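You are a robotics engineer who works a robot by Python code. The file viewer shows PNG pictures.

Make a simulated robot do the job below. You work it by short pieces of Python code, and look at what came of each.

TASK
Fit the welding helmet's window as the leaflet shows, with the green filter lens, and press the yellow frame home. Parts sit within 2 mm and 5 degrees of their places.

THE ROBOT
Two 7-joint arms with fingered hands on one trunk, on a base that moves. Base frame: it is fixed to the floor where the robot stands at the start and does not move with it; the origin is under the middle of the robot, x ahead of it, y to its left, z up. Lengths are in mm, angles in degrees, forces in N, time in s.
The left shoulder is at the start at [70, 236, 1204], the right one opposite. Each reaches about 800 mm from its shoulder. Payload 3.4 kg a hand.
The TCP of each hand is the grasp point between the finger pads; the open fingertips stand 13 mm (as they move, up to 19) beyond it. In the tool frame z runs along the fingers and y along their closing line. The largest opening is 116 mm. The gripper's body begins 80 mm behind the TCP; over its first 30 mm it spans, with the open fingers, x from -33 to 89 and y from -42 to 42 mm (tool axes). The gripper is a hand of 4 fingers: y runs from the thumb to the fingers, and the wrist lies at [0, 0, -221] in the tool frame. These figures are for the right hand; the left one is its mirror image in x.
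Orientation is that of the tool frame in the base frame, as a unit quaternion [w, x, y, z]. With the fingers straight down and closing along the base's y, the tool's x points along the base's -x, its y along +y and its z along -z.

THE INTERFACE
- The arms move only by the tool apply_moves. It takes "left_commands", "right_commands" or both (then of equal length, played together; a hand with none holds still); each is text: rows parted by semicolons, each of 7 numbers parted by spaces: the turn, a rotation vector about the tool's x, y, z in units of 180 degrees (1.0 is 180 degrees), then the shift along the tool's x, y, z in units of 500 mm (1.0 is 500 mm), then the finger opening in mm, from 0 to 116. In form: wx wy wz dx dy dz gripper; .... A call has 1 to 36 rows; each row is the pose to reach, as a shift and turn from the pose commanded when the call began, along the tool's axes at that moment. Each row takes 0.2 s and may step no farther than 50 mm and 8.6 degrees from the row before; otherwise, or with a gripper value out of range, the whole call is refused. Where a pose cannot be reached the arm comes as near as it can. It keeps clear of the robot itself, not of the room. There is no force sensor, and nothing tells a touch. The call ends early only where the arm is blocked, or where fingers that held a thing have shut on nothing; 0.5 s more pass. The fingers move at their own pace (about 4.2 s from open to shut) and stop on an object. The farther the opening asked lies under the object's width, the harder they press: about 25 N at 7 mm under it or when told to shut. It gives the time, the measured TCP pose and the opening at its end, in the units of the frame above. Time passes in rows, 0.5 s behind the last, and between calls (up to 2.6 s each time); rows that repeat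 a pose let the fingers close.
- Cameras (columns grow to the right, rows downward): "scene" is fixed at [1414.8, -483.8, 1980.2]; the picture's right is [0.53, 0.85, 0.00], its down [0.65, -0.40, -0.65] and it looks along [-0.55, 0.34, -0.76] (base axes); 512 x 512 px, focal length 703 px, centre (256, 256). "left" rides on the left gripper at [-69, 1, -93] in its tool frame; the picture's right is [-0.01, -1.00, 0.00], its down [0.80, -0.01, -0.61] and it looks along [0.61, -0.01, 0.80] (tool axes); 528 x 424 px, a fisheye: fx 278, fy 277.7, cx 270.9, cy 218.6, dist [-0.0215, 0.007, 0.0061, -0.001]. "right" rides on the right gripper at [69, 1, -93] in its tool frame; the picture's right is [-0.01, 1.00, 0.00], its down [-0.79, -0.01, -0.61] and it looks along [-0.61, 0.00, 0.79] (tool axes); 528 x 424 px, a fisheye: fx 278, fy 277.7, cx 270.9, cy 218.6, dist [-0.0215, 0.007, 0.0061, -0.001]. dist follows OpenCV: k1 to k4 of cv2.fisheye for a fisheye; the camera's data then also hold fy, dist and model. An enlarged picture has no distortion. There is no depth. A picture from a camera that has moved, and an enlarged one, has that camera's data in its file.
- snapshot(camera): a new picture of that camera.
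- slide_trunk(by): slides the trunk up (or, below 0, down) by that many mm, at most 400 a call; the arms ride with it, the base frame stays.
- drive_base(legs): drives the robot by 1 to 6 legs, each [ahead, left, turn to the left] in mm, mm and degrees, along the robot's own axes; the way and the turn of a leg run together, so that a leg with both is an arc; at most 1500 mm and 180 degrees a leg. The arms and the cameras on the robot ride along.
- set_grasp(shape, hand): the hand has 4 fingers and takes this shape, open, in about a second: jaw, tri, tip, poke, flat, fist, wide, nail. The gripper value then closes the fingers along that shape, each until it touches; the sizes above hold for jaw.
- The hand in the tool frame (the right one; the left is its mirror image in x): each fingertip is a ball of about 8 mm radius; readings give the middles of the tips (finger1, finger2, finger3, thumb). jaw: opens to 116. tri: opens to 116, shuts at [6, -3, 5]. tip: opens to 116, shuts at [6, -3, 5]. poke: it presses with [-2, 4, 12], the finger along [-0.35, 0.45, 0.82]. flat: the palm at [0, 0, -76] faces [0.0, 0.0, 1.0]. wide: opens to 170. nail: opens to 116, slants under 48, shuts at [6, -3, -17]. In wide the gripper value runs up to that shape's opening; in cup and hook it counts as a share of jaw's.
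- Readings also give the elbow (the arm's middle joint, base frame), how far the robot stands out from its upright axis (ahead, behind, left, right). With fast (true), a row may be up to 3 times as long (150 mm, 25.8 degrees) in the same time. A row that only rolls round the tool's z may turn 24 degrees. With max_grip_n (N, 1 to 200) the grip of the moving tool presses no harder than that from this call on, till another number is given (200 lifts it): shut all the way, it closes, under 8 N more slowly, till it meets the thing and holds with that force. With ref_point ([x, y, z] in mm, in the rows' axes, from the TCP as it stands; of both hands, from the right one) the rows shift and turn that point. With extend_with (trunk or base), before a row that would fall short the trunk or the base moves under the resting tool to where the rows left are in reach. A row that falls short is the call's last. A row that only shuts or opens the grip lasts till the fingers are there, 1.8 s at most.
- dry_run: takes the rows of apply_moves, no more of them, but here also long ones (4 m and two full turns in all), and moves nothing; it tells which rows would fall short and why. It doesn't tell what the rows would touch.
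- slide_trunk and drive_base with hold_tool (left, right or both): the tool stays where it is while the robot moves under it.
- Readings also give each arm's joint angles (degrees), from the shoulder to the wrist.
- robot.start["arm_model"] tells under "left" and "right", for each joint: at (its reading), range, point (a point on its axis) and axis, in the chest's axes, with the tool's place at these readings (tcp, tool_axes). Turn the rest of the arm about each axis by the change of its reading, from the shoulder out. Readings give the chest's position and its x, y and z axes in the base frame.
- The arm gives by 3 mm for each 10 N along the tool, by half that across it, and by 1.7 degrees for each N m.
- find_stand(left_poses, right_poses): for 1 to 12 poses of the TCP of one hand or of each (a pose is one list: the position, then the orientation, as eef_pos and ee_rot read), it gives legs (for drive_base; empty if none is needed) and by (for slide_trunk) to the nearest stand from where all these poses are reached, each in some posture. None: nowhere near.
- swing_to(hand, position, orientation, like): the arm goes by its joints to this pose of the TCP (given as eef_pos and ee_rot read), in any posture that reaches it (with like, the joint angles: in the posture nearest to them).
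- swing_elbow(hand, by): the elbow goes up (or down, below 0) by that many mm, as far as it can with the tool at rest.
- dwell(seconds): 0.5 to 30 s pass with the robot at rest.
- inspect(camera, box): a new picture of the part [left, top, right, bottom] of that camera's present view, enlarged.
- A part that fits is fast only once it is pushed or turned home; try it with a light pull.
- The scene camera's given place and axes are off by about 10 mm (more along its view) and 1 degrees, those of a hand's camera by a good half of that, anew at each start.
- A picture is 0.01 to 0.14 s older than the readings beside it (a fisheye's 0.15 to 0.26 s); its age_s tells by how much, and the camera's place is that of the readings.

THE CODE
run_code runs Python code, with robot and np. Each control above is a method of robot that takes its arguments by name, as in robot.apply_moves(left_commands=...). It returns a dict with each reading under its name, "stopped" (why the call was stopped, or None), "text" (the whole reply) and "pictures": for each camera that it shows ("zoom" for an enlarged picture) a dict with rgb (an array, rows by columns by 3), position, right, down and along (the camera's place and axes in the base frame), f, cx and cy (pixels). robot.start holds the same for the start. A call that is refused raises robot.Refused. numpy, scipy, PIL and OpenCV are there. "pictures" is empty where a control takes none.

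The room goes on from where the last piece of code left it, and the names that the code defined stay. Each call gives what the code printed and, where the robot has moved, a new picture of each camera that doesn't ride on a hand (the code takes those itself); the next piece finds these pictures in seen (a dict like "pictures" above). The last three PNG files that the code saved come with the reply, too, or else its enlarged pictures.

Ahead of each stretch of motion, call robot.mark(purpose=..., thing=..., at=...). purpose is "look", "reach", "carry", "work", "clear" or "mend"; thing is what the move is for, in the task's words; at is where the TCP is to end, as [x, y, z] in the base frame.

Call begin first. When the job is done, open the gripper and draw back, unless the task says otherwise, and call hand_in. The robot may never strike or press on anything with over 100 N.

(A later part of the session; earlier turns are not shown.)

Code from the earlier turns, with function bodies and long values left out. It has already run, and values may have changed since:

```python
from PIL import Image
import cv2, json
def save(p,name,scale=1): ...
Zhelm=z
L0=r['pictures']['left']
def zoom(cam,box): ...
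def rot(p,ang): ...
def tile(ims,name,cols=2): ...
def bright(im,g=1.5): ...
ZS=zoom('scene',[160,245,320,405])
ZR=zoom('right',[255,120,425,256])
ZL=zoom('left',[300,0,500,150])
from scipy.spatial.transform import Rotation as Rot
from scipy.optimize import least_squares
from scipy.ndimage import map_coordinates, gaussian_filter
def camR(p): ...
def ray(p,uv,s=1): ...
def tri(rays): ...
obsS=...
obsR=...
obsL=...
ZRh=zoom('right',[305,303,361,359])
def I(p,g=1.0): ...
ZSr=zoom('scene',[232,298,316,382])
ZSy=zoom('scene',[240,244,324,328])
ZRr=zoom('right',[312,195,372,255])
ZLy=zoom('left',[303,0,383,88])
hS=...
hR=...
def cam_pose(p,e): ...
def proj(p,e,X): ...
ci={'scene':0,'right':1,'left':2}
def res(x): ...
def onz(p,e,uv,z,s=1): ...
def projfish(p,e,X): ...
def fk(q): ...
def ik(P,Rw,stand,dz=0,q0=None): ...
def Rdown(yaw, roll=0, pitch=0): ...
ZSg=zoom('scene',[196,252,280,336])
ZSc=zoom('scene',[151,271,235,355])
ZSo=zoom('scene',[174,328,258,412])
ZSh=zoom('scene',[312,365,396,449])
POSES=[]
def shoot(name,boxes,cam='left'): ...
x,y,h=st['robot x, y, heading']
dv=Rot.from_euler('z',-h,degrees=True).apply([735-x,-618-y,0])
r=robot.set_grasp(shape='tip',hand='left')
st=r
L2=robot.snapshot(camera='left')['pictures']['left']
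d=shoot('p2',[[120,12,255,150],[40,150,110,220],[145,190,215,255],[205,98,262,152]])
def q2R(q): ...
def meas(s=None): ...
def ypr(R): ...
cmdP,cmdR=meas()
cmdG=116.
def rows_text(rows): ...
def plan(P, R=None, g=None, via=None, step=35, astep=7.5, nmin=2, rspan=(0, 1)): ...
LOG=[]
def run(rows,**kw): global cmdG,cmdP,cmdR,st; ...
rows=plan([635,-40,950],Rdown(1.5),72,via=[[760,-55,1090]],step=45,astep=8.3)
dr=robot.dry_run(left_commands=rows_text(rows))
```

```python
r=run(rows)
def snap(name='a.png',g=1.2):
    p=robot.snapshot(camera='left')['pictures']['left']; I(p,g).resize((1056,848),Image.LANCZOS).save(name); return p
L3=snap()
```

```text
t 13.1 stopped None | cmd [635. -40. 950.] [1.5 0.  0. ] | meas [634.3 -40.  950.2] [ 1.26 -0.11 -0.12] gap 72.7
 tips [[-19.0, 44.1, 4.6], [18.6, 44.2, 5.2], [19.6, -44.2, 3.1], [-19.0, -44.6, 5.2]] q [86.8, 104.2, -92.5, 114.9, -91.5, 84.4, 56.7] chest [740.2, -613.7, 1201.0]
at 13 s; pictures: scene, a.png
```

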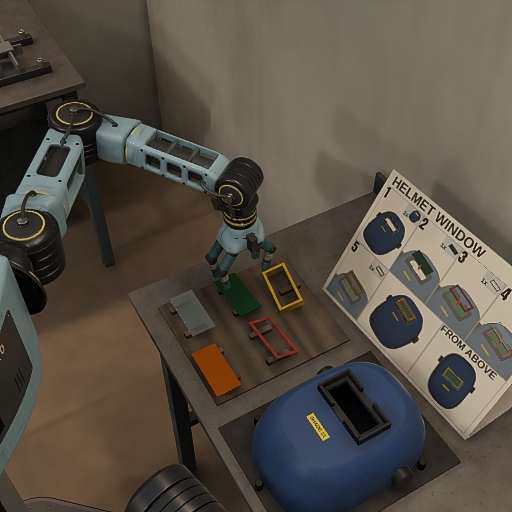

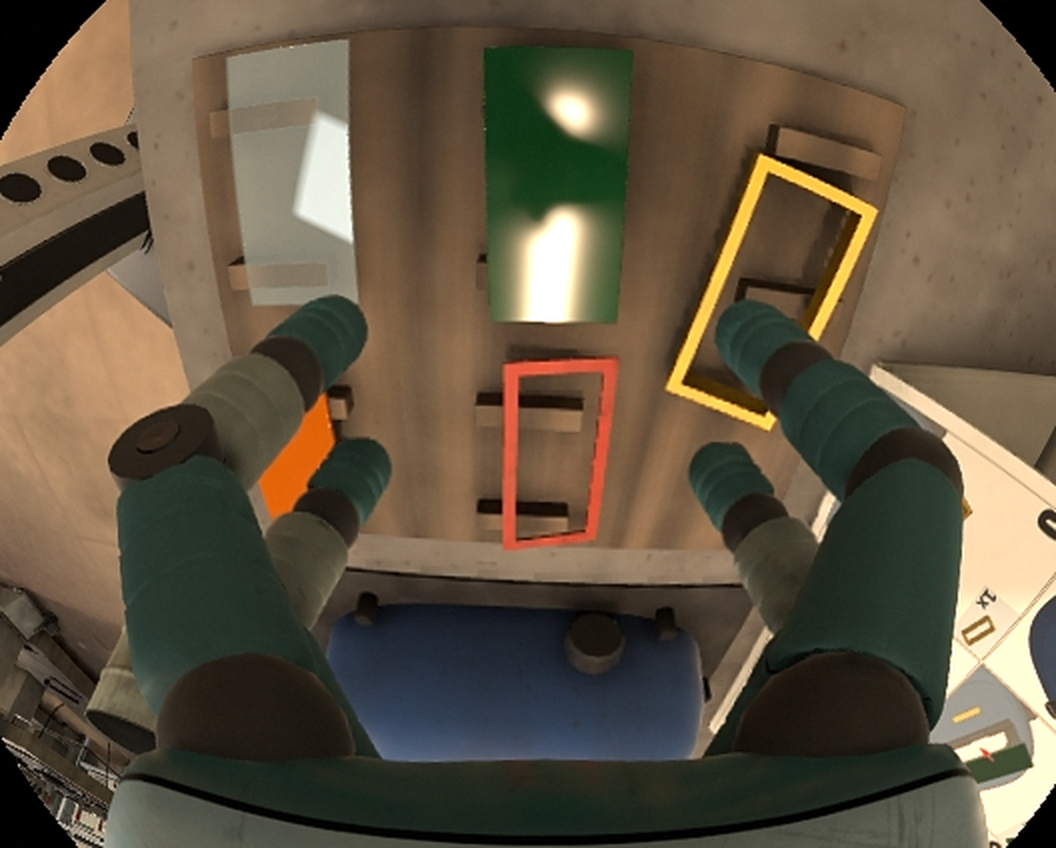

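```python
d=shoot('p3',[[205,15,355,170],[80,12,215,160],[225,170,335,282],[325,68,455,222],[110,185,190,265]])
tile([I(p) for p in d['pics']]+[I(zoom('scene',[195,215,280,300]),1.6)],'a.png',3)
hS.update(hi00=(231,362),hi01=(427,260),hp01=(436,212),hq01=(567,383),l01=(82,596),l00=(15,631),l10=(186,878),l11=(253,841),hc1=(587,338),hc2=(573,351))
hL=dict(ht11=(654,208),ht10=(948,569),ht01=(272,776),ht00=(555,1012),hi11=(684,357),hi10=(856,559),hi01=(392,764),hi00=(558,912),hn11=(492,444),hn01=(391,597),hp11=(672,293),hp01=(343,766),hq01=(446,617),hc1=(411,615),hc2=(430,623),l11=(940,826),l10=(984,874),l00=(829,1025),l01=(785,984))
hR.update(hi10=(293,607),hp11=(556,637),l01=(82,339),l11=(48,509))
views=[('scene',ZS,obsS),('right',ZR,obsR),('left',ZL,obsL),('scene',Zhelm,hS),('right',ZRh,hR),('left',POSES[1]['pics'][0],hL)]
keys=[k for k in sorted(set().union(*[set(v[2]) for v in views])) if sum(k in v[2] for v in views)>1]
X0=np.array([tri([ray(z,o[k],2) for c,z,o in views if k in o])[0] for k in keys])
s=least_squares(res,np.r_[np.zeros(18),X0.ravel()],loss='soft_l1')
E0=s.x[:18].reshape(3,6); XX=dict(zip(keys,s.x[18:].reshape(-1,3))); print(E0, np.sqrt(np.mean(s.fun**2)))
c=np.mean([XX['hi'+k] for k in ('00','01','10','11')],0); ax=XX['ht10']+XX['ht11']-XX['ht00']-XX['ht01']; yaw=np.degrees(np.arctan2(ax[1],ax[0])); print(c,yaw)
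for k in keys:
    if k[0] in 'hl': print(k,Rot.from_euler('z',-yaw,degrees=True).apply(XX[k]-c))
for pre in ('g','c','o','r','y','ht'):
    a,b,c_,d_=[XX[pre+s_] for s_ in ('00','01','10','11')]
    print(pre,(a+b+c_+d_)/4,np.linalg.norm(c_-a),np.linalg.norm(d_-b),np.linalg.norm(b-a),np.linalg.norm(d_-c_))
```

```text
[[ 1.53 -0.19 -0.08 -0.89  2.31  1.89]
 [ 0.73 -0.07 -0.75  3.76 -0.59 -1.72]
 [ 0.49  0.17 -0.15  0.96  1.82  1.98]] 0.5540065789622111
[987.21 -33.54 935.54] -1.8923091218534787
hb00 [-61.29 -32.43  -3.65]
hc1 [-15.9   27.88  14.22]
hc2 [-15.51  25.15  12.62]
hi00 [-47.71 -19.87   0.37]
hi01 [-47.9   19.73   0.05]
hi10 [ 47.79 -19.69  -0.18]
hi11 [47.81 19.83 -0.24]
hn01 [-16.53  32.12  13.07]
hn11 [16.49 32.11 12.77]
hp01 [-54.43  25.82   1.59]
hp11 [53.19 26.13  0.99]
hq01 [-16.78  26.29   0.3 ]
ht00 [-60.28 -32.09  12.76]
ht01 [-60.84  31.99  12.74]
ht10 [ 60.85 -32.13  12.8 ]
ht11 [60.72 32.03 12.64]
l00 [-24.88 -76.59  -3.2 ]
l01 [-25.16 -63.57  -3.79]
l10 [ 25.3  -76.53  -3.18]
l11 [ 25.06 -63.54  -3.69]
g [607.86 -36.96 838.7 ] 107.49946677705098 107.78185266819114 50.58773639453278 50.60805390566089
c [ 600.45 -139.71  837.22] 107.43418339339887 107.46214746459586 50.96222973087875 50.40162591270829
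o [ 744.91 -165.29  838.68] 107.31993017956557 107.83661480150951 50.3008775674985 50.09183261328713
r [737.45 -30.86 836.06] 107.75003680644552 107.89168984530274 51.24003257274516 50.849897425160215
y [643.58  50.12 846.63] 108.11394998284364 107.00869453089189 50.62551827778503 50.610277627403924
ht [987.32 -33.6  948.27] 121.13248072493472 121.55357808495495 64.0883235882396 64.15911612566246
at 13 s; pictures: a.png
```

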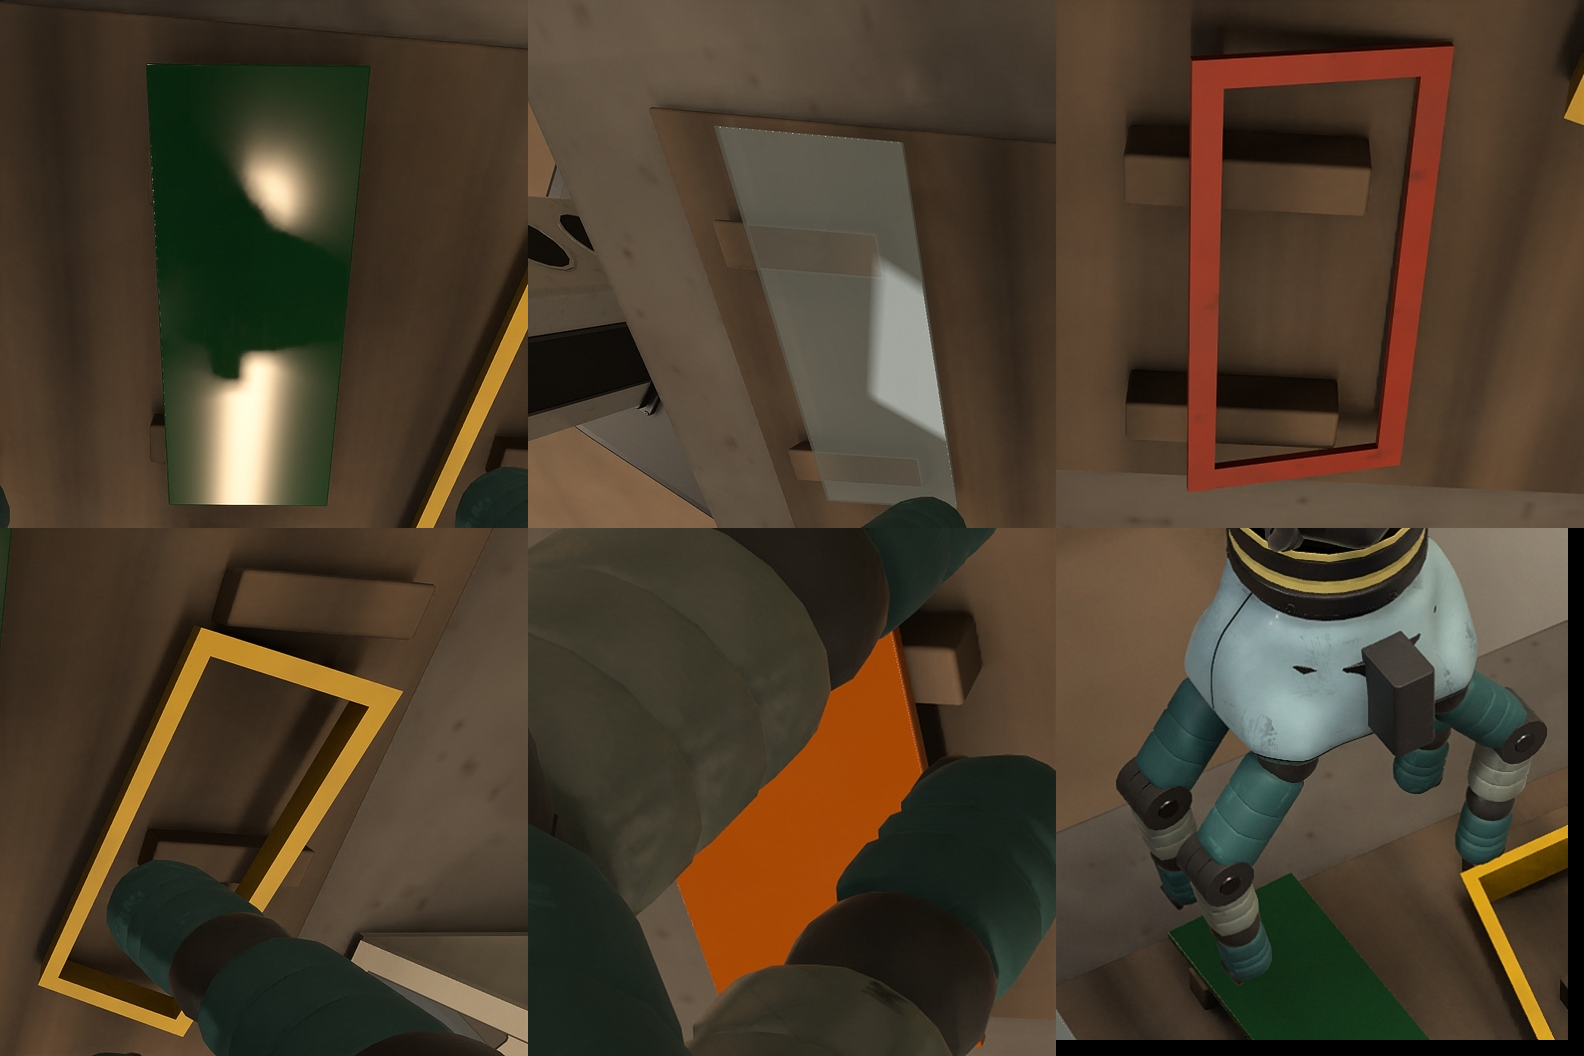

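```python
from scipy.special import erf
def Rz(v): return Rot.from_euler('ZYX',v,degrees=True).as_matrix()
# edges: (p0,p1,outward normal of side face or None, depth)
def rect_edges(a,b,z,t,sign=1):
    return [((-a,-b,z),(a,-b,z),(0,-sign,0),t),((-a,b,z),(a,b,z),(0,sign,0),t),((-a,-b,z),(-a,b,z),(-sign,0,0),t),((a,-b,z),(a,b,z),(sign,0,0),t)]
DIM=dict(a=54,b=25.5,rw=6,ya=54,yb=25.5,yw=5,yt=16,ia=48,ib=19.6,oa=61,ob=32.2,oh=12.8,la=25,l0=-76.6,l1=-63.5,lz=-3.4)
TH=dict(g=3,o=3,c=1.5,r=2)
def edges(n,D):
    if n in 'goc': return rect_edges(D['a'],D['b'],0,TH[n])
    if n=='r': return rect_edges(D['a'],D['b'],0,2)+rect_edges(D['a']-D['rw'],D['b']-D['rw'],0,2,-1)
    if n=='y': return rect_edges(D['ya'],D['yb'],0,16)+rect_edges(D['ya']-D['yw'],D['yb']-D['yw'],0,16,-1)+rect_edges(D['ya'],D['yb'],-D['yt'],-1)
    if n=='h':
        a,b,h=D['oa'],D['ob'],D['oh']
        e=rect_edges(D['ia'],D['ib'],0,0,-1)
        for s in(-1,1):
            e+=[((s*a,-b,h),(s*a,b,h),(s,0,0),16),((-53,s*b,h),(-17,s*b,h),(0,s,0),16),((17,s*b,h),(53,s*b,h),(0,s,0),16)]
        la,l0,l1,lz=D['la'],D['l0'],D['l1'],D['lz']
        return e+[((-la,l0,lz),(la,l0,lz),(0,-1,0),0),((-la,l1,lz),(la,l1,lz),(0,1,0),0),((-la,l0,lz),(-la,l1,lz),(-1,0,0),0),((la,l0,lz),(la,l1,lz),(1,0,0),0)]
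def boxes(n):
    if n=='h': return [((s*58,0,6),(2.9,32,7.5)) for s in(-1,1)]+[((sx*35.5,sy*29,6),(19,2.9,7.5)) for sx in(-1,1) for sy in(-1,1)]
    return []
def hitbox(p,o,c,h):
    d=o-p; d=np.where(abs(d)<1e-9,1e-9,d); t1=(np.array(c)-h-p)/d; t2=(np.array(c)+h-p)/d
    a=np.minimum(t1,t2).max(); b=np.maximum(t1,t2).min(); return b>max(a,0) and a>0
def hand_balls(s):
    P,R=meas(s); B=[]
    for t in s['left_fingertips']:
        t=np.array(t); sy=np.sign(t[1]); k=np.array([np.sign(t[0])*19,sy*62,-36]); b=np.array([np.sign(t[0])*19,sy*32,-78])
        B+=[np.r_[P+R@(t+(k-t)*u),10.5+4*u] for u in np.linspace(0,1,8)]+[np.r_[P+R@(k+(b-k)*u),14.5] for u in np.linspace(0,1,8)]
    B+=[np.r_[P+R@np.array([x,y,-92]),19] for x in(-15,0,15) for y in(-28,-14,0,14,28)]
    return np.array(B)
def hidden(X,o,B):
    d=X-o; L=np.linalg.norm(d); d=d/L; v=B[:,:3]-o; t=v@d
    return np.any((np.linalg.norm(v-t[:,None]*d,axis=1)<B[:,3])&(t>0)&(t<L+3))
def pj(p,o,R,X):
    c=(np.atleast_2d(X)-o)@R
    return np.stack([p['f']*c[:,0]/c[:,2]+p['cx'],p['f']*c[:,1]/c[:,2]+p['cy']],1)
def measure(p,o,Rc,n,pose,search,B=None,skip=(),occ=None):
    im=p['rgb'].astype(float); H,W=im.shape[:2]; Ro=Rz(pose[3:]); out=[]; ol=Ro.T@(o-pose[:3])
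    for ei,(a,b,nn,t) in enumerate(edges(n,DIM)):
        if ei in skip: continue
        a,b,nn=map(np.array,(a,b,nn)); L=np.linalg.norm(b-a); K=max(1,int(L/9))
        for u in (2.5+(np.arange(K)+.5)*(L-5)/K)/L:
            pl=a+(b-a)*u; facing=(ol-pl)@nn>0
            if t<0 and (ol-pl)@nn/np.linalg.norm(ol-pl)<0.12: continue
            if pl[2]<5 and any(hitbox(pl,ol,c,np.array(h)) for c,h in boxes(n)): continue
            X=pose[:3]+Ro@pl; e=Ro@(b-a)/L
            if (X-o)@Rc[:,2]<10: continue
            if B is not None and (hidden(X+2*e,o,B) or hidden(X-2*e,o,B)): continue
            if occ is not None and (occ(X+2*e,o) or occ(X-2*e,o)): continue
            q=pj(p,o,Rc,[X,X+e*2.5,X+Ro@nn,X-Ro[:,2]*max(t,0)])
            tv=q[1]-q[0]; nv=np.array([-tv[1],tv[0]])/np.linalg.norm(tv)
            if nv@(q[2]-q[0])<0: nv=-nv
            w=max(0,nv@(q[3]-q[0])) if facing else 0
            if w>9: w=0
            s=np.arange(-search-4,search+w+4.01,0.5); g=q[0]+s[:,None,None]*nv+np.linspace(-1,1,11)[None,:,None]*tv-0.5
            if g.min()<0 or g[...,0].max()>W-1 or g[...,1].max()>H-1: continue
            pr=np.stack([map_coordinates(im[...,c],[g[...,1],g[...,0]],order=1).mean(1) for c in range(3)],1)
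            best=None
            for dl in np.arange(-search,search+.01,0.2 if search<6 else 1):
                m=(s>dl-4)&(s<dl+w+4); x=s[m]-dl; y=pr[m]
                f1=.5*(1-erf(x/1.0)); f2=.5*(1-erf((x-w)/1.0))
                tot=((y-y.mean(0))**2).sum()
                for k in ((1,) if w<0.3 else (0.2,0.45,0.7,1)):
                    A=np.stack([f1+k*(f2-f1),1-f2],1); co=np.linalg.solve(A.T@A,A.T@y); rr=((y-A@co)**2).sum()
                    sc=(tot-2.5*rr)/len(x)
                    if best is None or sc>best[0]: best=(sc,dl,rr/tot)
            if best[0]>12 and abs(best[1])<search-0.15: out.append((ei,u,*(q[0]+best[1]*nv),best[1]))
    return np.array(out).reshape(-1,5)
def edge_res(p,o,Rc,n,pose,M,D):
    E=edges(n,D); A=np.array([e[0] for e in E],float)[M[:,0].astype(int)]; Bb=np.array([e[1] for e in E],float)[M[:,0].astype(int)]
    Ro=Rz(pose[3:]); X=pose[:3]+(A+(Bb-A)*M[:,1:2])@Ro.T; X2=X+0.01*(Bb-A)@Ro.T
    q=pj(p,o,Rc,X); t=pj(p,o,Rc,X2)-q; t/=np.linalg.norm(t,axis=1)[:,None]; d=M[:,2:4]-q
    return d[:,0]*t[:,1]-d[:,1]*t[:,0]
def draw(p,o,Rc,objs,Ms=(),g=1.3,sc=1):
    im=np.ascontiguousarray(np.asarray(I(p,g).resize((p['rgb'].shape[1]*sc,p['rgb'].shape[0]*sc),Image.LANCZOS))).copy()
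    for n,pose in objs:
        for a,b,_,t in edges(n,DIM):
            X=pose[:3]+np.array([a,b])@Rz(pose[3:]).T
            if ((X-o)@Rc[:,2]).min()<5: continue
            q=np.clip((pj(p,o,Rc,X)*sc-.5)*16,-1e6,1e6).astype(int); cv2.line(im,tuple(map(int,q[0])),tuple(map(int,q[1])),(0,255,255),1,cv2.LINE_AA,4)
    for M in Ms:
        for m in M: cv2.circle(im,(int((m[2]*sc-.5)*16),int((m[3]*sc-.5)*16)),24,(255,0,255),-1,cv2.LINE_AA,4)
    return Image.fromarray(im)
OBJ={}
for n in 'gcory':
    a,b,c_,d_=[XX[n+s_] for s_ in ('00','01','10','11')]; ex=c_+d_-a-b; ey=b+d_-a-c_; ex/=np.linalg.norm(ex); ey-=ex*(ex@ey); ey/=np.linalg.norm(ey)
    OBJ[n]=np.r_[(a+b+c_+d_)/4,Rot.from_matrix(np.stack([ex,ey,np.cross(ex,ey)],1)).as_euler('ZYX',degrees=True)]
OBJ['h']=np.r_[c,yaw,0,0]
CE={k:E0[i].copy() for k,i in ci.items()}
st0={k:v for k,v in robot.start.items() if k!='pictures'}
V={'S':dict(cam='scene',st=None,items=[(ZSg,'g'),(ZSc,'c'),(ZSo,'o'),(ZSr,'r'),(ZSy,'y'),(ZSh,'h')],sig=[1e-3,1e-3]),
   'R0':dict(cam='right',st=None,items=[(ZR,'g'),(ZR,'c'),(ZR,'o'),(ZRr,'r'),(ZRh,'h')],sig=[.1,1.]),
   'L0':dict(cam='left',st=st0,items=[(ZL,'g'),(ZL,'c'),(ZL,'o'),(ZL,'r'),(ZLy,'y')],sig=[.1,.7])}
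for d,ns,sg in zip(POSES,('gcoyr','hyoh','gcry'),(.7,.4,.4)): V[d['name']]=dict(cam='left',st=d['st'],items=list(zip(d['pics'],ns)),sig=[.1,sg])
for v in V.values(): v['e']=np.zeros(6)
def vpose(v,p): return cam_pose(p,CE[v['cam']]+v['e'])
def remeasure(search,names=None):
    for k,v in V.items():
        if names and k not in names: continue
        B=hand_balls(v['st']) if v['st'] else None
        v['M']=[measure(p,*vpose(v,p),n[0],OBJ[n],search,B,skip=v.get('skip',()) if n=='h' else (),occ=v.get('occ')) for p,n in v['items']]
DIM0=dict(DIM)
def BA(verbose=True):
    vk=list(V); ok=list(OBJ); dk=list(DIM)
    def unpack(x):
        i=18; ce={k:x[6*j:6*j+6] for k,j in ci.items()}
        ve={k:x[i+6*j:i+6*j+6] for j,k in enumerate(vk)}; i+=6*len(vk)
        ob={k:x[i+6*j:i+6*j+6] for j,k in enumerate(ok)}; i+=6*len(ok)
        return ce,ve,ob,dict(zip(dk,x[i:]))
    def f(x):
        ce,ve,ob,D=unpack(x); r=[]
        for k,v in V.items():
            o,Rc=cam_pose(v['items'][0][0],ce[v['cam']]+ve[k])
            for (p,n),M in zip(v['items'],v['M']):
                if len(M):
                    e=edge_res(p,o,Rc,n[0],ob[n],M,D)/0.5; r.append(np.sign(e)*np.sqrt(np.log1p(e*e)))
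            r.append(ve[k]/np.repeat(v['sig'],3))
        r+=[ce['scene']/np.array([1,1,1,8,8,15]),ce['right']/np.array([.5,.5,.5,4,4,6]),ce['left']/np.array([.5,.5,.5,4,4,6])]
        for n in 'gcoh': r.append(ob[n][4:]/0.03)
        r.append([(D[k]-DIM0[k])/0.7 for k in dk])
        return np.concatenate(r)
    x0=np.concatenate([CE[k] for k in ci]+[V[k]['e'] for k in vk]+[OBJ[k] for k in ok]+[[DIM[k] for k in dk]])
    s=least_squares(f,x0,x_scale='jac',max_nfev=25); ce,ve,ob,D=unpack(s.x)
    CE.update(ce); OBJ.update(ob); DIM.update(D)
    sd=unpack(np.sqrt(np.diag(np.linalg.inv(s.jac.T@s.jac))))
    for k in vk: V[k]['e']=ve[k]
    if verbose:
        for k in ce: print(k,ce[k],sd[0][k])
        for k,v in V.items(): print(k,ve[k],[(n,len(M),round(float(np.median(abs(edge_res(p,*vpose(v,p),n[0],OBJ[n],M,DIM)))),2)) for (p,n),M in zip(v['items'],v['M']) if len(M)])
        for k in ob: print(k,ob[k],sd[2][k])
        print({k:round(float(v),2) for k,v in D.items()})
import time; t0=time.time()
remeasure(12); BA(False); print(time.time()-t0)
remeasure(3); BA(); print(time.time()-t0)
tile([draw(p,*vpose(V[k],p),[(n,OBJ[n])],[M]).resize((512,512)) for k in ('p3','p2') for (p,n),M in zip(V[k]['items'],V[k]['M'])]+[draw(ZSh,*vpose(V['S'],ZSh),[('h',OBJ['h'])],[V['S']['M'][5]],2)],'a.png',3)
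```

```text
6.473373889923096
scene [ 1.36 -0.12 -0.15 -2.14 -2.06  3.79] [0.04 0.06 0.07 1.26 2.38 2.9 ]
right [ 0.64  0.02 -0.78  3.61 -1.38 -1.2 ] [0.11 0.12 0.12 1.21 2.19 2.82]
left [ 0.48  0.2  -0.17 -0.15  1.65  1.99] [0.06 0.07 0.08 0.35 2.07 2.69]
S [ 0. -0. -0. -0. -0.  0.] [('g', 30, 0.11), ('c', 32, 0.19), ('o', 32, 0.11), ('r', 60, 0.19), ('y', 67, 0.12), ('h', 67, 0.04)]
R0 [ 0.03  0.   -0.03  0.23 -0.09 -0.03] [('g', 32, 0.1), ('c', 32, 0.1), ('o', 32, 0.1), ('r', 58, 0.15), ('h', 58, 0.09)]
L0 [-0.07  0.03 -0.04  0.68 -0.63  0.34] [('g', 27, 0.17), ('c', 31, 0.24), ('o', 32, 0.11), ('r', 60, 0.15), ('y', 72, 0.05)]
p1 [-0.02  0.06  0.1  -0.46  0.91 -1.52] [('g', 27, 0.37), ('c', 32, 0.17), ('o', 32, 0.14), ('y', 29, 0.14), ('r', 34, 0.19)]
p2 [ 0.09 -0.05  0.01 -0.09  0.2  -0.14] [('h', 62, 0.09), ('y', 23, 0.09), ('o', 28, 0.32), ('h', 12, 0.09)]
p3 [ 0.02 -0.03 -0.07  0.02 -0.28  0.53] [('g', 31, 0.43), ('c', 28, 0.2), ('r', 56, 0.16), ('y', 49, 0.08)]
g [607.75 -36.22 838.31   1.41   0.    -0.  ] [0.36 0.38 3.4  0.09 0.03 0.03]
c [ 600.52 -138.82  837.     -1.79   -0.01    0.  ] [0.37 0.4  3.4  0.09 0.03 0.03]
o [ 744.97 -164.18  838.4    -1.82    0.02    0.01] [0.34 0.37 3.4  0.09 0.03 0.03]
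r [737.16 -30.01 835.83  -0.56  -4.77 -12.67] [0.32 0.35 3.4  0.08 0.06 0.1 ]
y [643.59  51.   845.6  -12.17   0.    15.13] [0.37 0.38 3.4  0.08 0.07 0.12]
h [986.34 -32.31 935.69  -1.8    0.     0.  ] [0.4  0.45 3.39 0.08 0.03 0.03]
{'a': 53.93, 'b': 25.44, 'rw': 6.0, 'ya': 54.07, 'yb': 25.57, 'yw': 5.07, 'yt': 16.0, 'ia': 47.97, 'ib': 19.96, 'oa': 60.81, 'ob': 32.27, 'oh': 12.97, 'la': 25.03, 'l0': -76.53, 'l1': -63.5, 'lz': -3.77}
11.533190250396729
at 13 s; pictures: a.png
```

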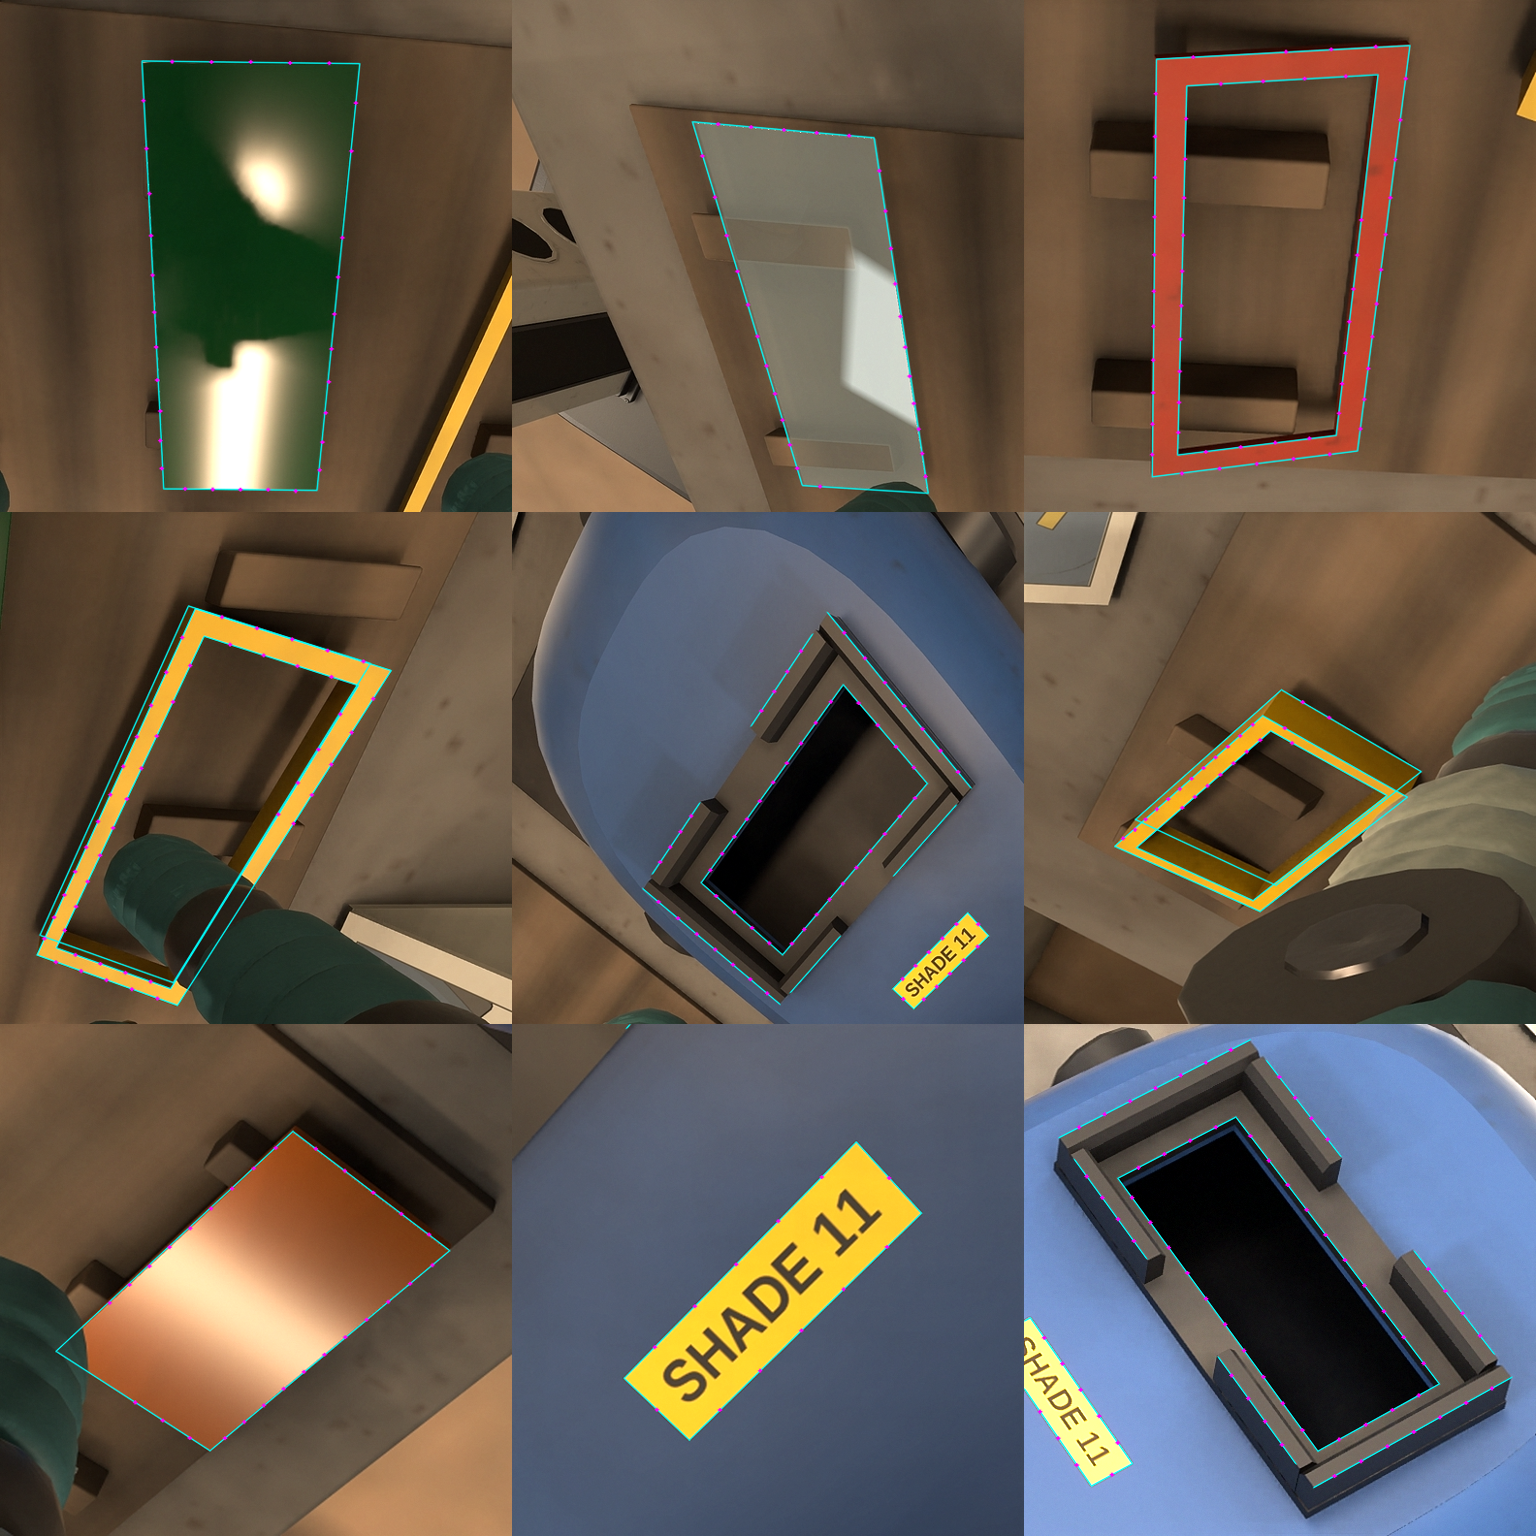

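```python
PIN=np.array([-19.,0,5]); LEAN=27
def hand_for(pinch,yprv,lean=LEAN):
    R=Rz(yprv)@Rdown(0,0,-lean); return np.array(pinch,float)-R@PIN,R
def pinch_now():
    P,R=meas(); t=np.array(st['left_fingertips']); return P+t@R.T
def fbox(X,cam='left',pad=6,p=None):
    p=p or robot.snapshot(camera=cam)['pictures'][cam]
    uv=projfish(p,CE[cam],X)[0] if cam!='scene' else proj(p,CE[cam],X)
    H,W=p['rgb'].shape[:2]
    return [max(0,uv[:,0].min()-pad),max(0,uv[:,1].min()-pad),min(W,uv[:,0].max()+pad),min(H,uv[:,1].max()+pad)]
def corners(pose,a=54,b=25.5,z=0): return pose[:3]+np.array([[sx*a,sy*b,z] for sx in(-1,1) for sy in(-1,1)])@Rz(pose[3:]).T
P,R=hand_for(OBJ['g'][:3]+[0,0,25],OBJ['g'][3:])
r=run(plan(P,R,70,step=25,astep=6))
L4=snap()
d=shoot('p4',[fbox(corners(OBJ[n]),p=L4) for n in 'gcry'])
V['p4']=dict(cam='left',st=d['st'],items=list(zip(d['pics'],'gcry')),sig=[.1,.4],e=np.zeros(6))
remeasure(12,['p4']); BA(False); remeasure(3,['p4']); BA()
Zf=zoom('scene',[192,235,277,320]); I(Zf,1.9).resize((1024,1024),Image.LANCZOS).save('b.png')
tile([draw(p,*vpose(V[k],p),[(n,OBJ[n])],[M]) for k in ('p4',) for (p,n),M in zip(V[k]['items'],V[k]['M'])],'c.png',2)
print(pinch_now(), proj(Zf,CE['scene'],pinch_now())*2)
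```

```text
t 15.0 stopped None | cmd [622.4  -35.86 876.39] [  1.42 -27.    -0.  ] | meas [622.8 -35.5 877.1] [  1.54 -26.96  -0.01] gap 70.1
 tips [[-19.5, 42.8, 4.5], [19.4, 42.4, 4.4], [18.9, -43.3, 5.2], [-18.9, -43.1, 5.2]] q [91.8, 114.9, -114.1, 105.9, -71.5, 53.8, 26.3] chest [739.5, -613.7, 1203.8]
scene [ 1.33 -0.03 -0.2  -3.99 -0.23  4.65] [0.04 0.06 0.06 1.23 1.25 1.73]
right [ 0.61  0.06 -0.74  3.44 -3.77  1.2 ] [0.1  0.12 0.12 1.17 1.19 1.54]
left [ 0.61  0.16 -0.15 -0.02  0.06  4.35] [0.05 0.07 0.07 0.33 0.84 0.91]
S [ 0. -0. -0. -0. -0.  0.] [('g', 30, 0.13), ('c', 32, 0.18), ('o', 32, 0.09), ('r', 60, 0.17), ('y', 67, 0.15), ('h', 67, 0.05)]
R0 [ 0.02  0.   -0.03  0.22 -0.24  0.03] [('g', 32, 0.09), ('c', 32, 0.09), ('o', 32, 0.09), ('r', 58, 0.13), ('h', 58, 0.1)]
L0 [-0.14 -0.01 -0.08  0.34 -0.96  0.68] [('g', 27, 0.12), ('c', 31, 0.28), ('o', 32, 0.12), ('r', 60, 0.14), ('y', 72, 0.04)]
p1 [-0.07  0.06  0.08 -0.61  0.47 -1.06] [('g', 27, 0.42), ('c', 32, 0.14), ('o', 32, 0.18), ('y', 29, 0.13), ('r', 34, 0.2)]
p2 [ 0.08 -0.02 -0.    0.19 -0.05 -0.21] [('h', 62, 0.09), ('y', 23, 0.09), ('o', 28, 0.37), ('h', 12, 0.11)]
p3 [-0.13  0.04 -0.04  0.13 -0.94  1.17] [('g', 31, 0.37), ('c', 28, 0.18), ('r', 56, 0.16), ('y', 49, 0.08)]
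p4 [ 0.29 -0.06  0.04 -0.24  1.15 -0.81] [('g', 32, 0.26), ('c', 26, 0.19), ('r', 60, 0.14), ('y', 49, 0.11)]
g [607.93 -35.79 834.26   1.43  -0.01  -0.  ] [0.34 0.32 1.16 0.08 0.03 0.03]
c [ 600.6  -138.54  832.78   -1.81   -0.02   -0.  ] [0.35 0.33 1.16 0.08 0.03 0.03]
o [ 745.26 -163.98  834.3    -1.84    0.01    0.01] [0.32 0.31 1.16 0.08 0.03 0.03]
r [737.46 -29.6  831.9   -0.6   -4.88 -12.65] [0.3  0.29 1.15 0.07 0.04 0.08]
y [643.83  51.54 841.7  -12.19  -0.07  15.23] [0.36 0.33 1.16 0.08 0.05 0.09]
h [986.89 -32.08 932.13  -1.8   -0.01   0.01] [0.37 0.41 1.16 0.08 0.03 0.03]
{'a': 54.0, 'b': 25.49, 'rw': 6.02, 'ya': 54.15, 'yb': 25.61, 'yw': 5.08, 'yt': 15.93, 'ia': 48.03, 'ib': 20.0, 'oa': 60.9, 'ob': 32.34, 'oh': 12.98, 'la': 25.07, 'l0': -76.66, 'l1': -63.61, 'lz': -3.82}
[[608.61 -78.7  864.26]
 [643.21 -77.37 881.98]
 [640.84   8.3  881.02]
 [607.17   7.19 863.89]] [[325.31 702.67]
 [432.16 771.66]
 [866.16 557.03]
 [755.97 495.13]]
at 15 s; pictures: scene, a.png, b.png, c.png
```

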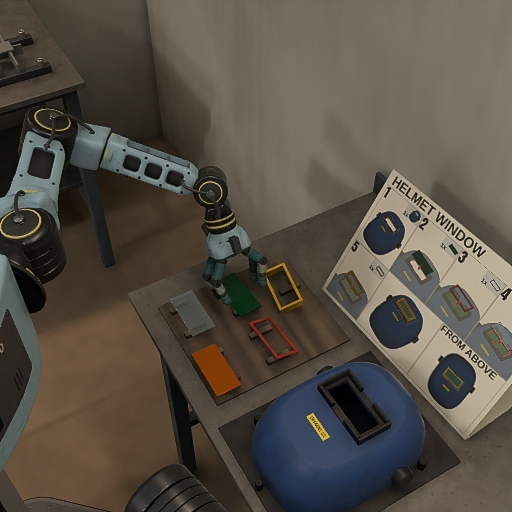

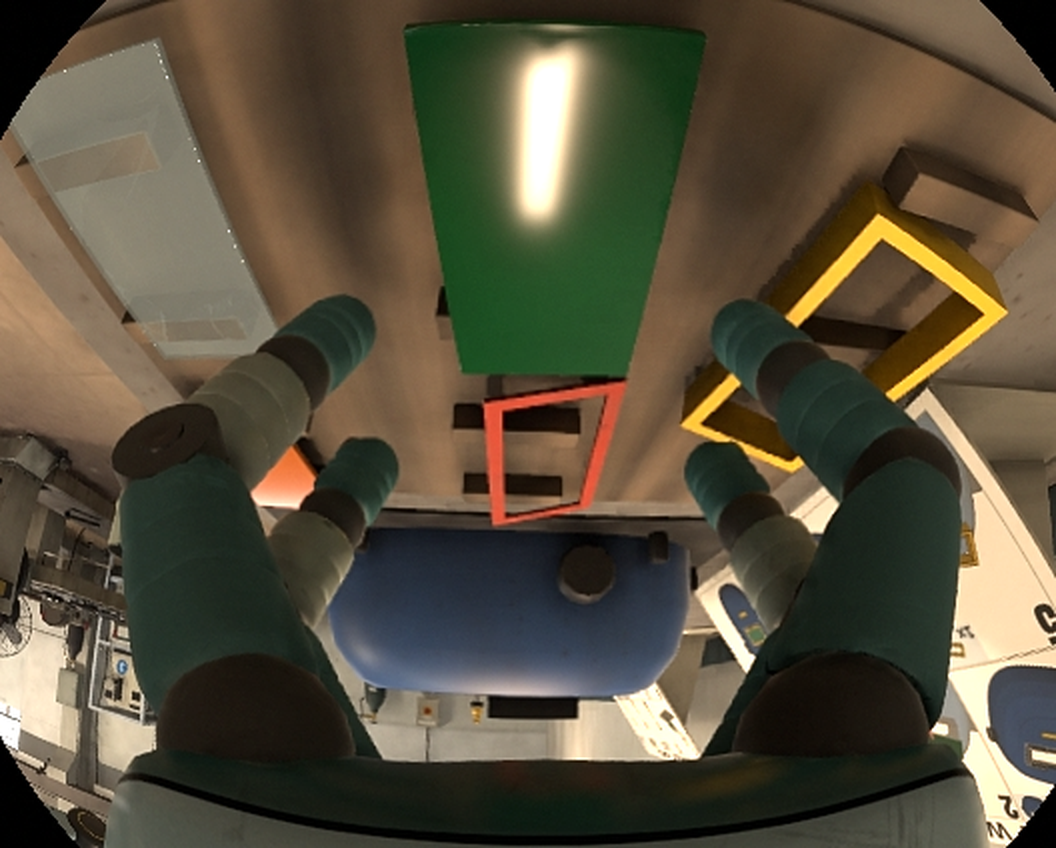

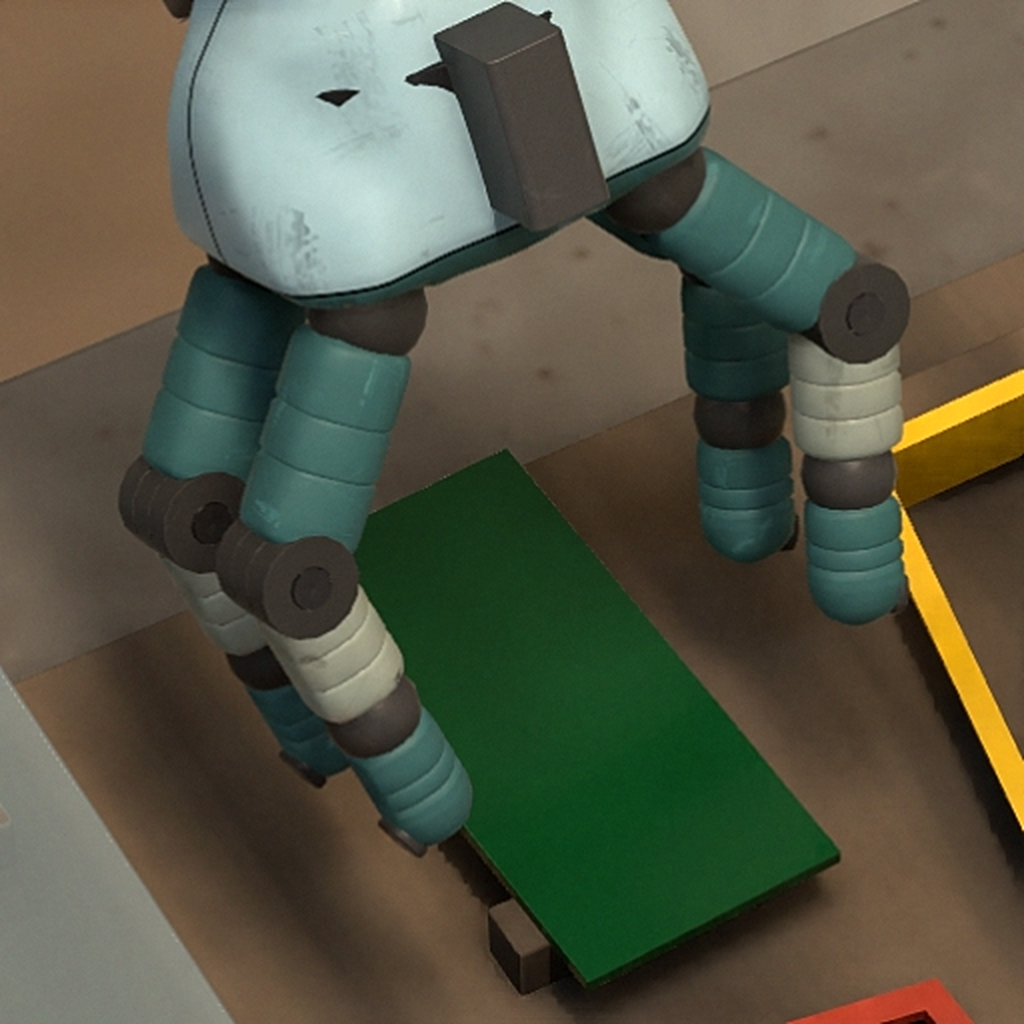

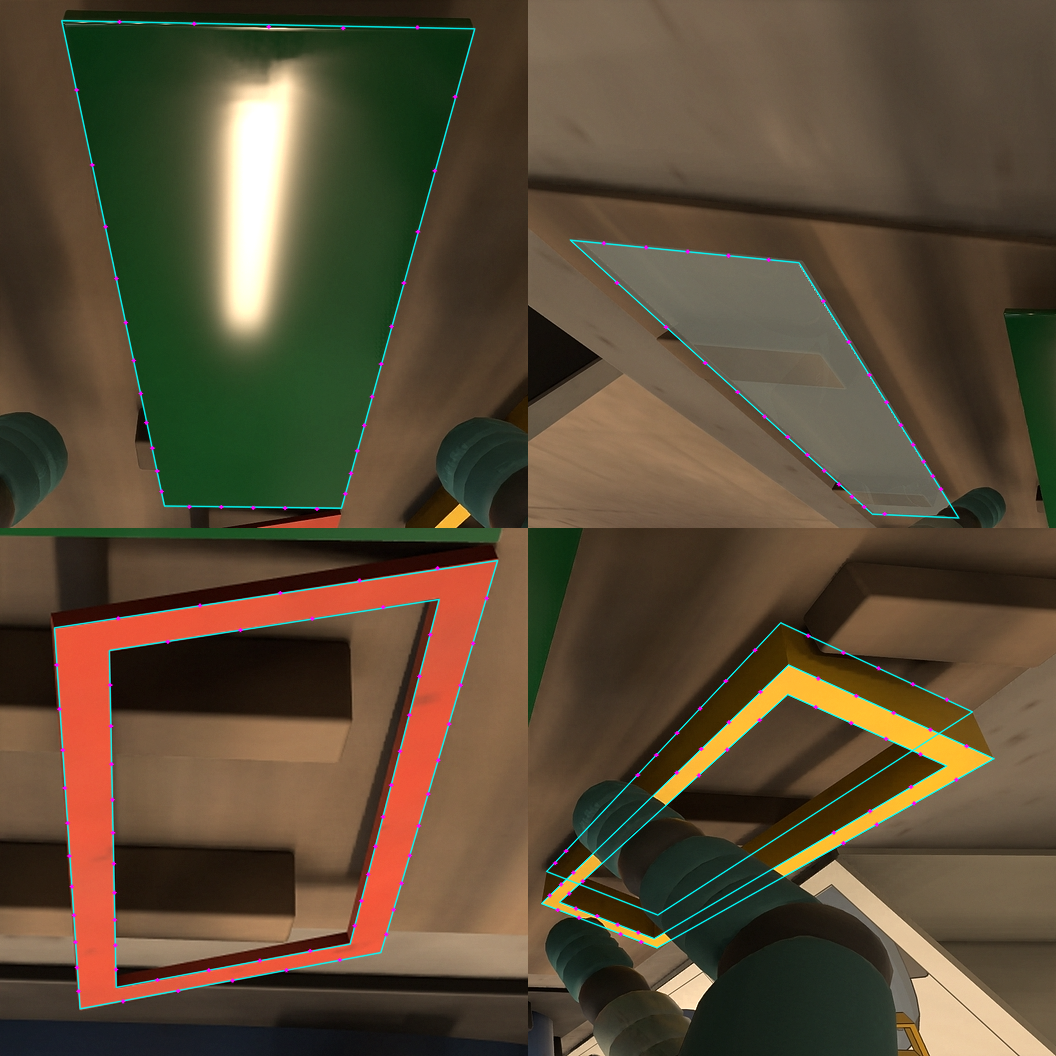

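```python
L4b=robot.snapshot(camera='left')['pictures']['left']; print(L4b['position'],L4['position'],d['pics'][0]['position'],L4b['along'],L4['along'])
pz=zoom('left',fbox(corners(OBJ['g']),p=L4)); o4,R4=vpose(V['p4'],pz); M=measure(pz,o4,R4,'g',OBJ['g'],5); print(M[:,4])
tp=pinch_now(); uv=projfish(L4,CE['left'],tp)[0]; print(uv*2)
FZ=[zoom('left',[u-28,v-28,u+28,v+28]) for u,v in uv]
def ballring(o,c,r):
    d=c-o; L=np.linalg.norm(d); d/=L; a=np.cross(d,[0,0,1.]); a/=np.linalg.norm(a); b=np.cross(d,a); t=np.linspace(0,2*np.pi,40)
    return c-d*r*r/L+r*np.sqrt(1-r*r/L/L)*(np.outer(np.cos(t),a)+np.outer(np.sin(t),b))
def drawballs(im,p,o,Rc,cs,sc=1,r=8):
    a=np.asarray(im).copy()
    for c in cs:
        q=((pj(p,o,Rc,ballring(o,c,r))*sc-.5)*16).astype(np.int32); cv2.polylines(a,[q],True,(255,80,80),1,cv2.LINE_AA,4)
    return Image.fromarray(a)
tile([drawballs(I(p,1.8),p,o4,R4,tp) for p in FZ],'a.png')
```

```text
[516.2 -40.1 927.7] [516.2 -40.1 927.7] [516.2 -40.1 927.7] [ 0.9   0.03 -0.44] [ 0.9   0.03 -0.44]
[-0.4  0.  -0.2 -0.4 -0.2 -0.2 -0.2  0.2 -0.4 -0.2 -0.2 -0.8 -0.6 -0.4 -0.2 -0.2 -0.2 -0.2  0.  -0.2  0.   0.   0.  -0.4 -2.  -2.  -0.2  0.4  0.6  0.6  0.8
  0.8]
[[334.04 354.27]
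 [367.44 497.82]
 [721.82 497.43]
 [757.05 360.7 ]]
at 15 s; pictures: a.png
```

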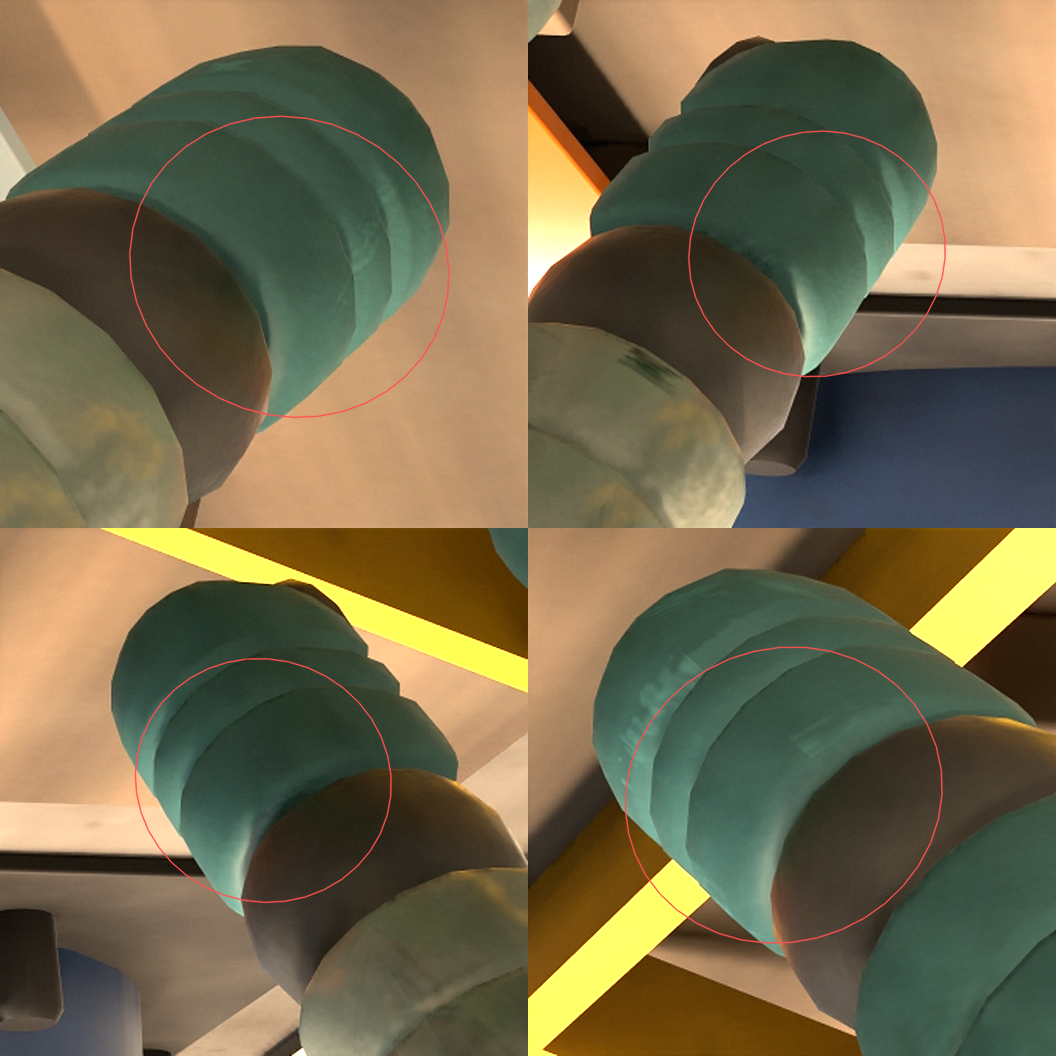

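```python
silH=[[(270,46),(320,46),(365,66),(405,100),(430,135),(448,185),(448,225),(432,262)],[(247,42),(322,41),(362,60),(394,100),(409,145),(406,190)],[(215,52),(170,62),(135,94),(113,142),(113,192),(270,55)],[(207,41),(152,56),(107,92),(77,140),(65,192),(75,247),(267,45)]]
silS=[[(330,776),(345,770)],[(472,800),(465,823),(447,839),(425,844),(405,835)],[(808,590),(820,610),(840,622),(860,623),(885,613),(903,585)],[(701,525),(712,547),(730,559),(750,562),(775,553),(792,528)]]
def rayd(p,Rc,uv):
    uv=np.atleast_2d(uv).astype(float); d=np.stack([(uv[:,0]-p['cx'])/p['f'],(uv[:,1]-p['cy'])/p['f'],np.ones(len(uv))],1)@Rc.T; return d/np.linalg.norm(d,axis=1)[:,None]
oS,RS=cam_pose(Zf,CE['scene']); P,R=meas()
for i in range(4):
    f=lambda x: np.r_[np.linalg.norm(np.cross(x[:3]-o4,rayd(FZ[i],R4,silH[i])),axis=1)-x[3],np.linalg.norm(np.cross(x[:3]-oS,rayd(Zf,RS,np.array(silS[i])/2)),axis=1)-x[3],(x[3]-8)*0.5]
    s=least_squares(f,np.r_[tp[i],8]); print(i,s.x,R.T@(s.x[:3]-P),st['left_fingertips'][i],s.fun)
print(R.T@(o4-P), R.T@(L4['position']-P))
q=st['left_joint angles']; p_,R_,_=fk(q); C=np.array(st['chest axes']).T; print(np.array(st['chest position'])+C@p_, ypr(C@R_), P, ypr(R))
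for d_ in POSES:
    s_=d_['st']; p_,R_,_=fk(s_['left_joint angles']); C=np.array(s_['chest axes']).T; print(d_['name'],np.array(s_['chest position'])+C@p_-meas(s_)[0], ypr(C@R_), ypr(meas(s_)[1]), meas(s_)[1].T@(d_['pics'][0]['position']-meas(s_)[0]), Rot.from_matrix(meas(s_)[1].T@camR(d_['pics'][0])).as_euler('ZYX',degrees=True))
```

```text
0 [609.28 -79.74 858.72   8.01] [-21.44  43.86   9.73] [-19.5, 42.8, 4.5] [-0.09  0.13  0.01 -0.09 -0.06  0.07  0.12 -0.09  0.08 -0.09  0.  ]
1 [642.4  -78.24 875.21   7.72] [15.59 43.24 10.06] [19.4, 42.4, 4.4] [ 0.2   0.02 -0.01 -0.2  -0.07  0.17 -0.15  0.07  0.14  0.18 -0.41 -0.14]
2 [639.6    6.87 875.78   8.15] [ 15.38 -41.91   9.3 ] [18.9, -43.3, 5.2] [-0.13  0.19  0.02 -0.1  -0.15 -0.1   0.12  0.11  0.08 -0.1  -0.03  0.14  0.07]
3 [606.67   5.75 858.76   7.96] [-21.7  -41.67   9.53] [-18.9, -43.1, 5.2] [-0.05  0.05 -0.07 -0.15 -0.11 -0.08 -0.06  0.18  0.16  0.06  0.01  0.03  0.02 -0.02]
[-69.04   1.99 -91.38] [-72.15   1.76 -93.47]
[619.32 -37.96 877.82] [  1.57 -27.     0.12] [622.8 -35.5 877.1] [  1.54 -26.96  -0.01]
p1 [-2.81 -2.    1.7 ] [-134.82    0.11    0.02] [-134.82   -0.06   -0.15] [-68.35   1.58 -90.97] [-90.56  -0.   -37.46]
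p2 [-2.05 -3.2   1.36] [-134.84    0.11    0.04] [-134.82   -0.11   -0.04] [-69.48   0.77 -92.93] [-90.54   0.04 -37.44]
p3 [-1.62 -1.93  0.77] [ 1.12 -0.34 -0.03] [ 1.26 -0.11 -0.12] [-69.85   1.05 -92.14] [-90.41  -0.01 -37.36]
p4 [-3.48 -2.46  0.72] [  1.57 -27.     0.12] [  1.54 -26.96  -0.01] [-72.15   1.76 -93.47] [-90.59  -0.01 -37.2 ]
at 15 s; pictures: none, as the robot has not moved
```

```python
r=robot.snapshot(camera='left'); print(r.keys()); print(r['text'])
dr=robot.dry_run(left_commands='0 0 0 0 0 0 70'); print(dr['text']); print(dr.keys())
P0,R0_=meas(st0); print(R0_.T@(L0['position']-P0),Rot.from_matrix(R0_.T@camR(L0)).as_euler('ZYX',degrees=True))
print(seen.keys())
```

```text
dict_keys(['stopped', 'text', 'taken', 'pictures'])
taken
every row is in reach
left fingertips at the last pose, as now bent (base frame): [[608.0, -79.0, 863.0], [642.0, -78.0, 881.0], [640.0, 7.0, 881.0], [606.0, 6.0, 863.0]]
dict_keys(['stopped', 'text', 'every row is in reach', 'left fingertips at the last pose, as now bent (base frame)', 'pictures'])
[-67.91   0.56 -94.14] [-90.35  -0.   -37.26]
dict_keys(['scene'])
at 15 s; pictures: scene
```

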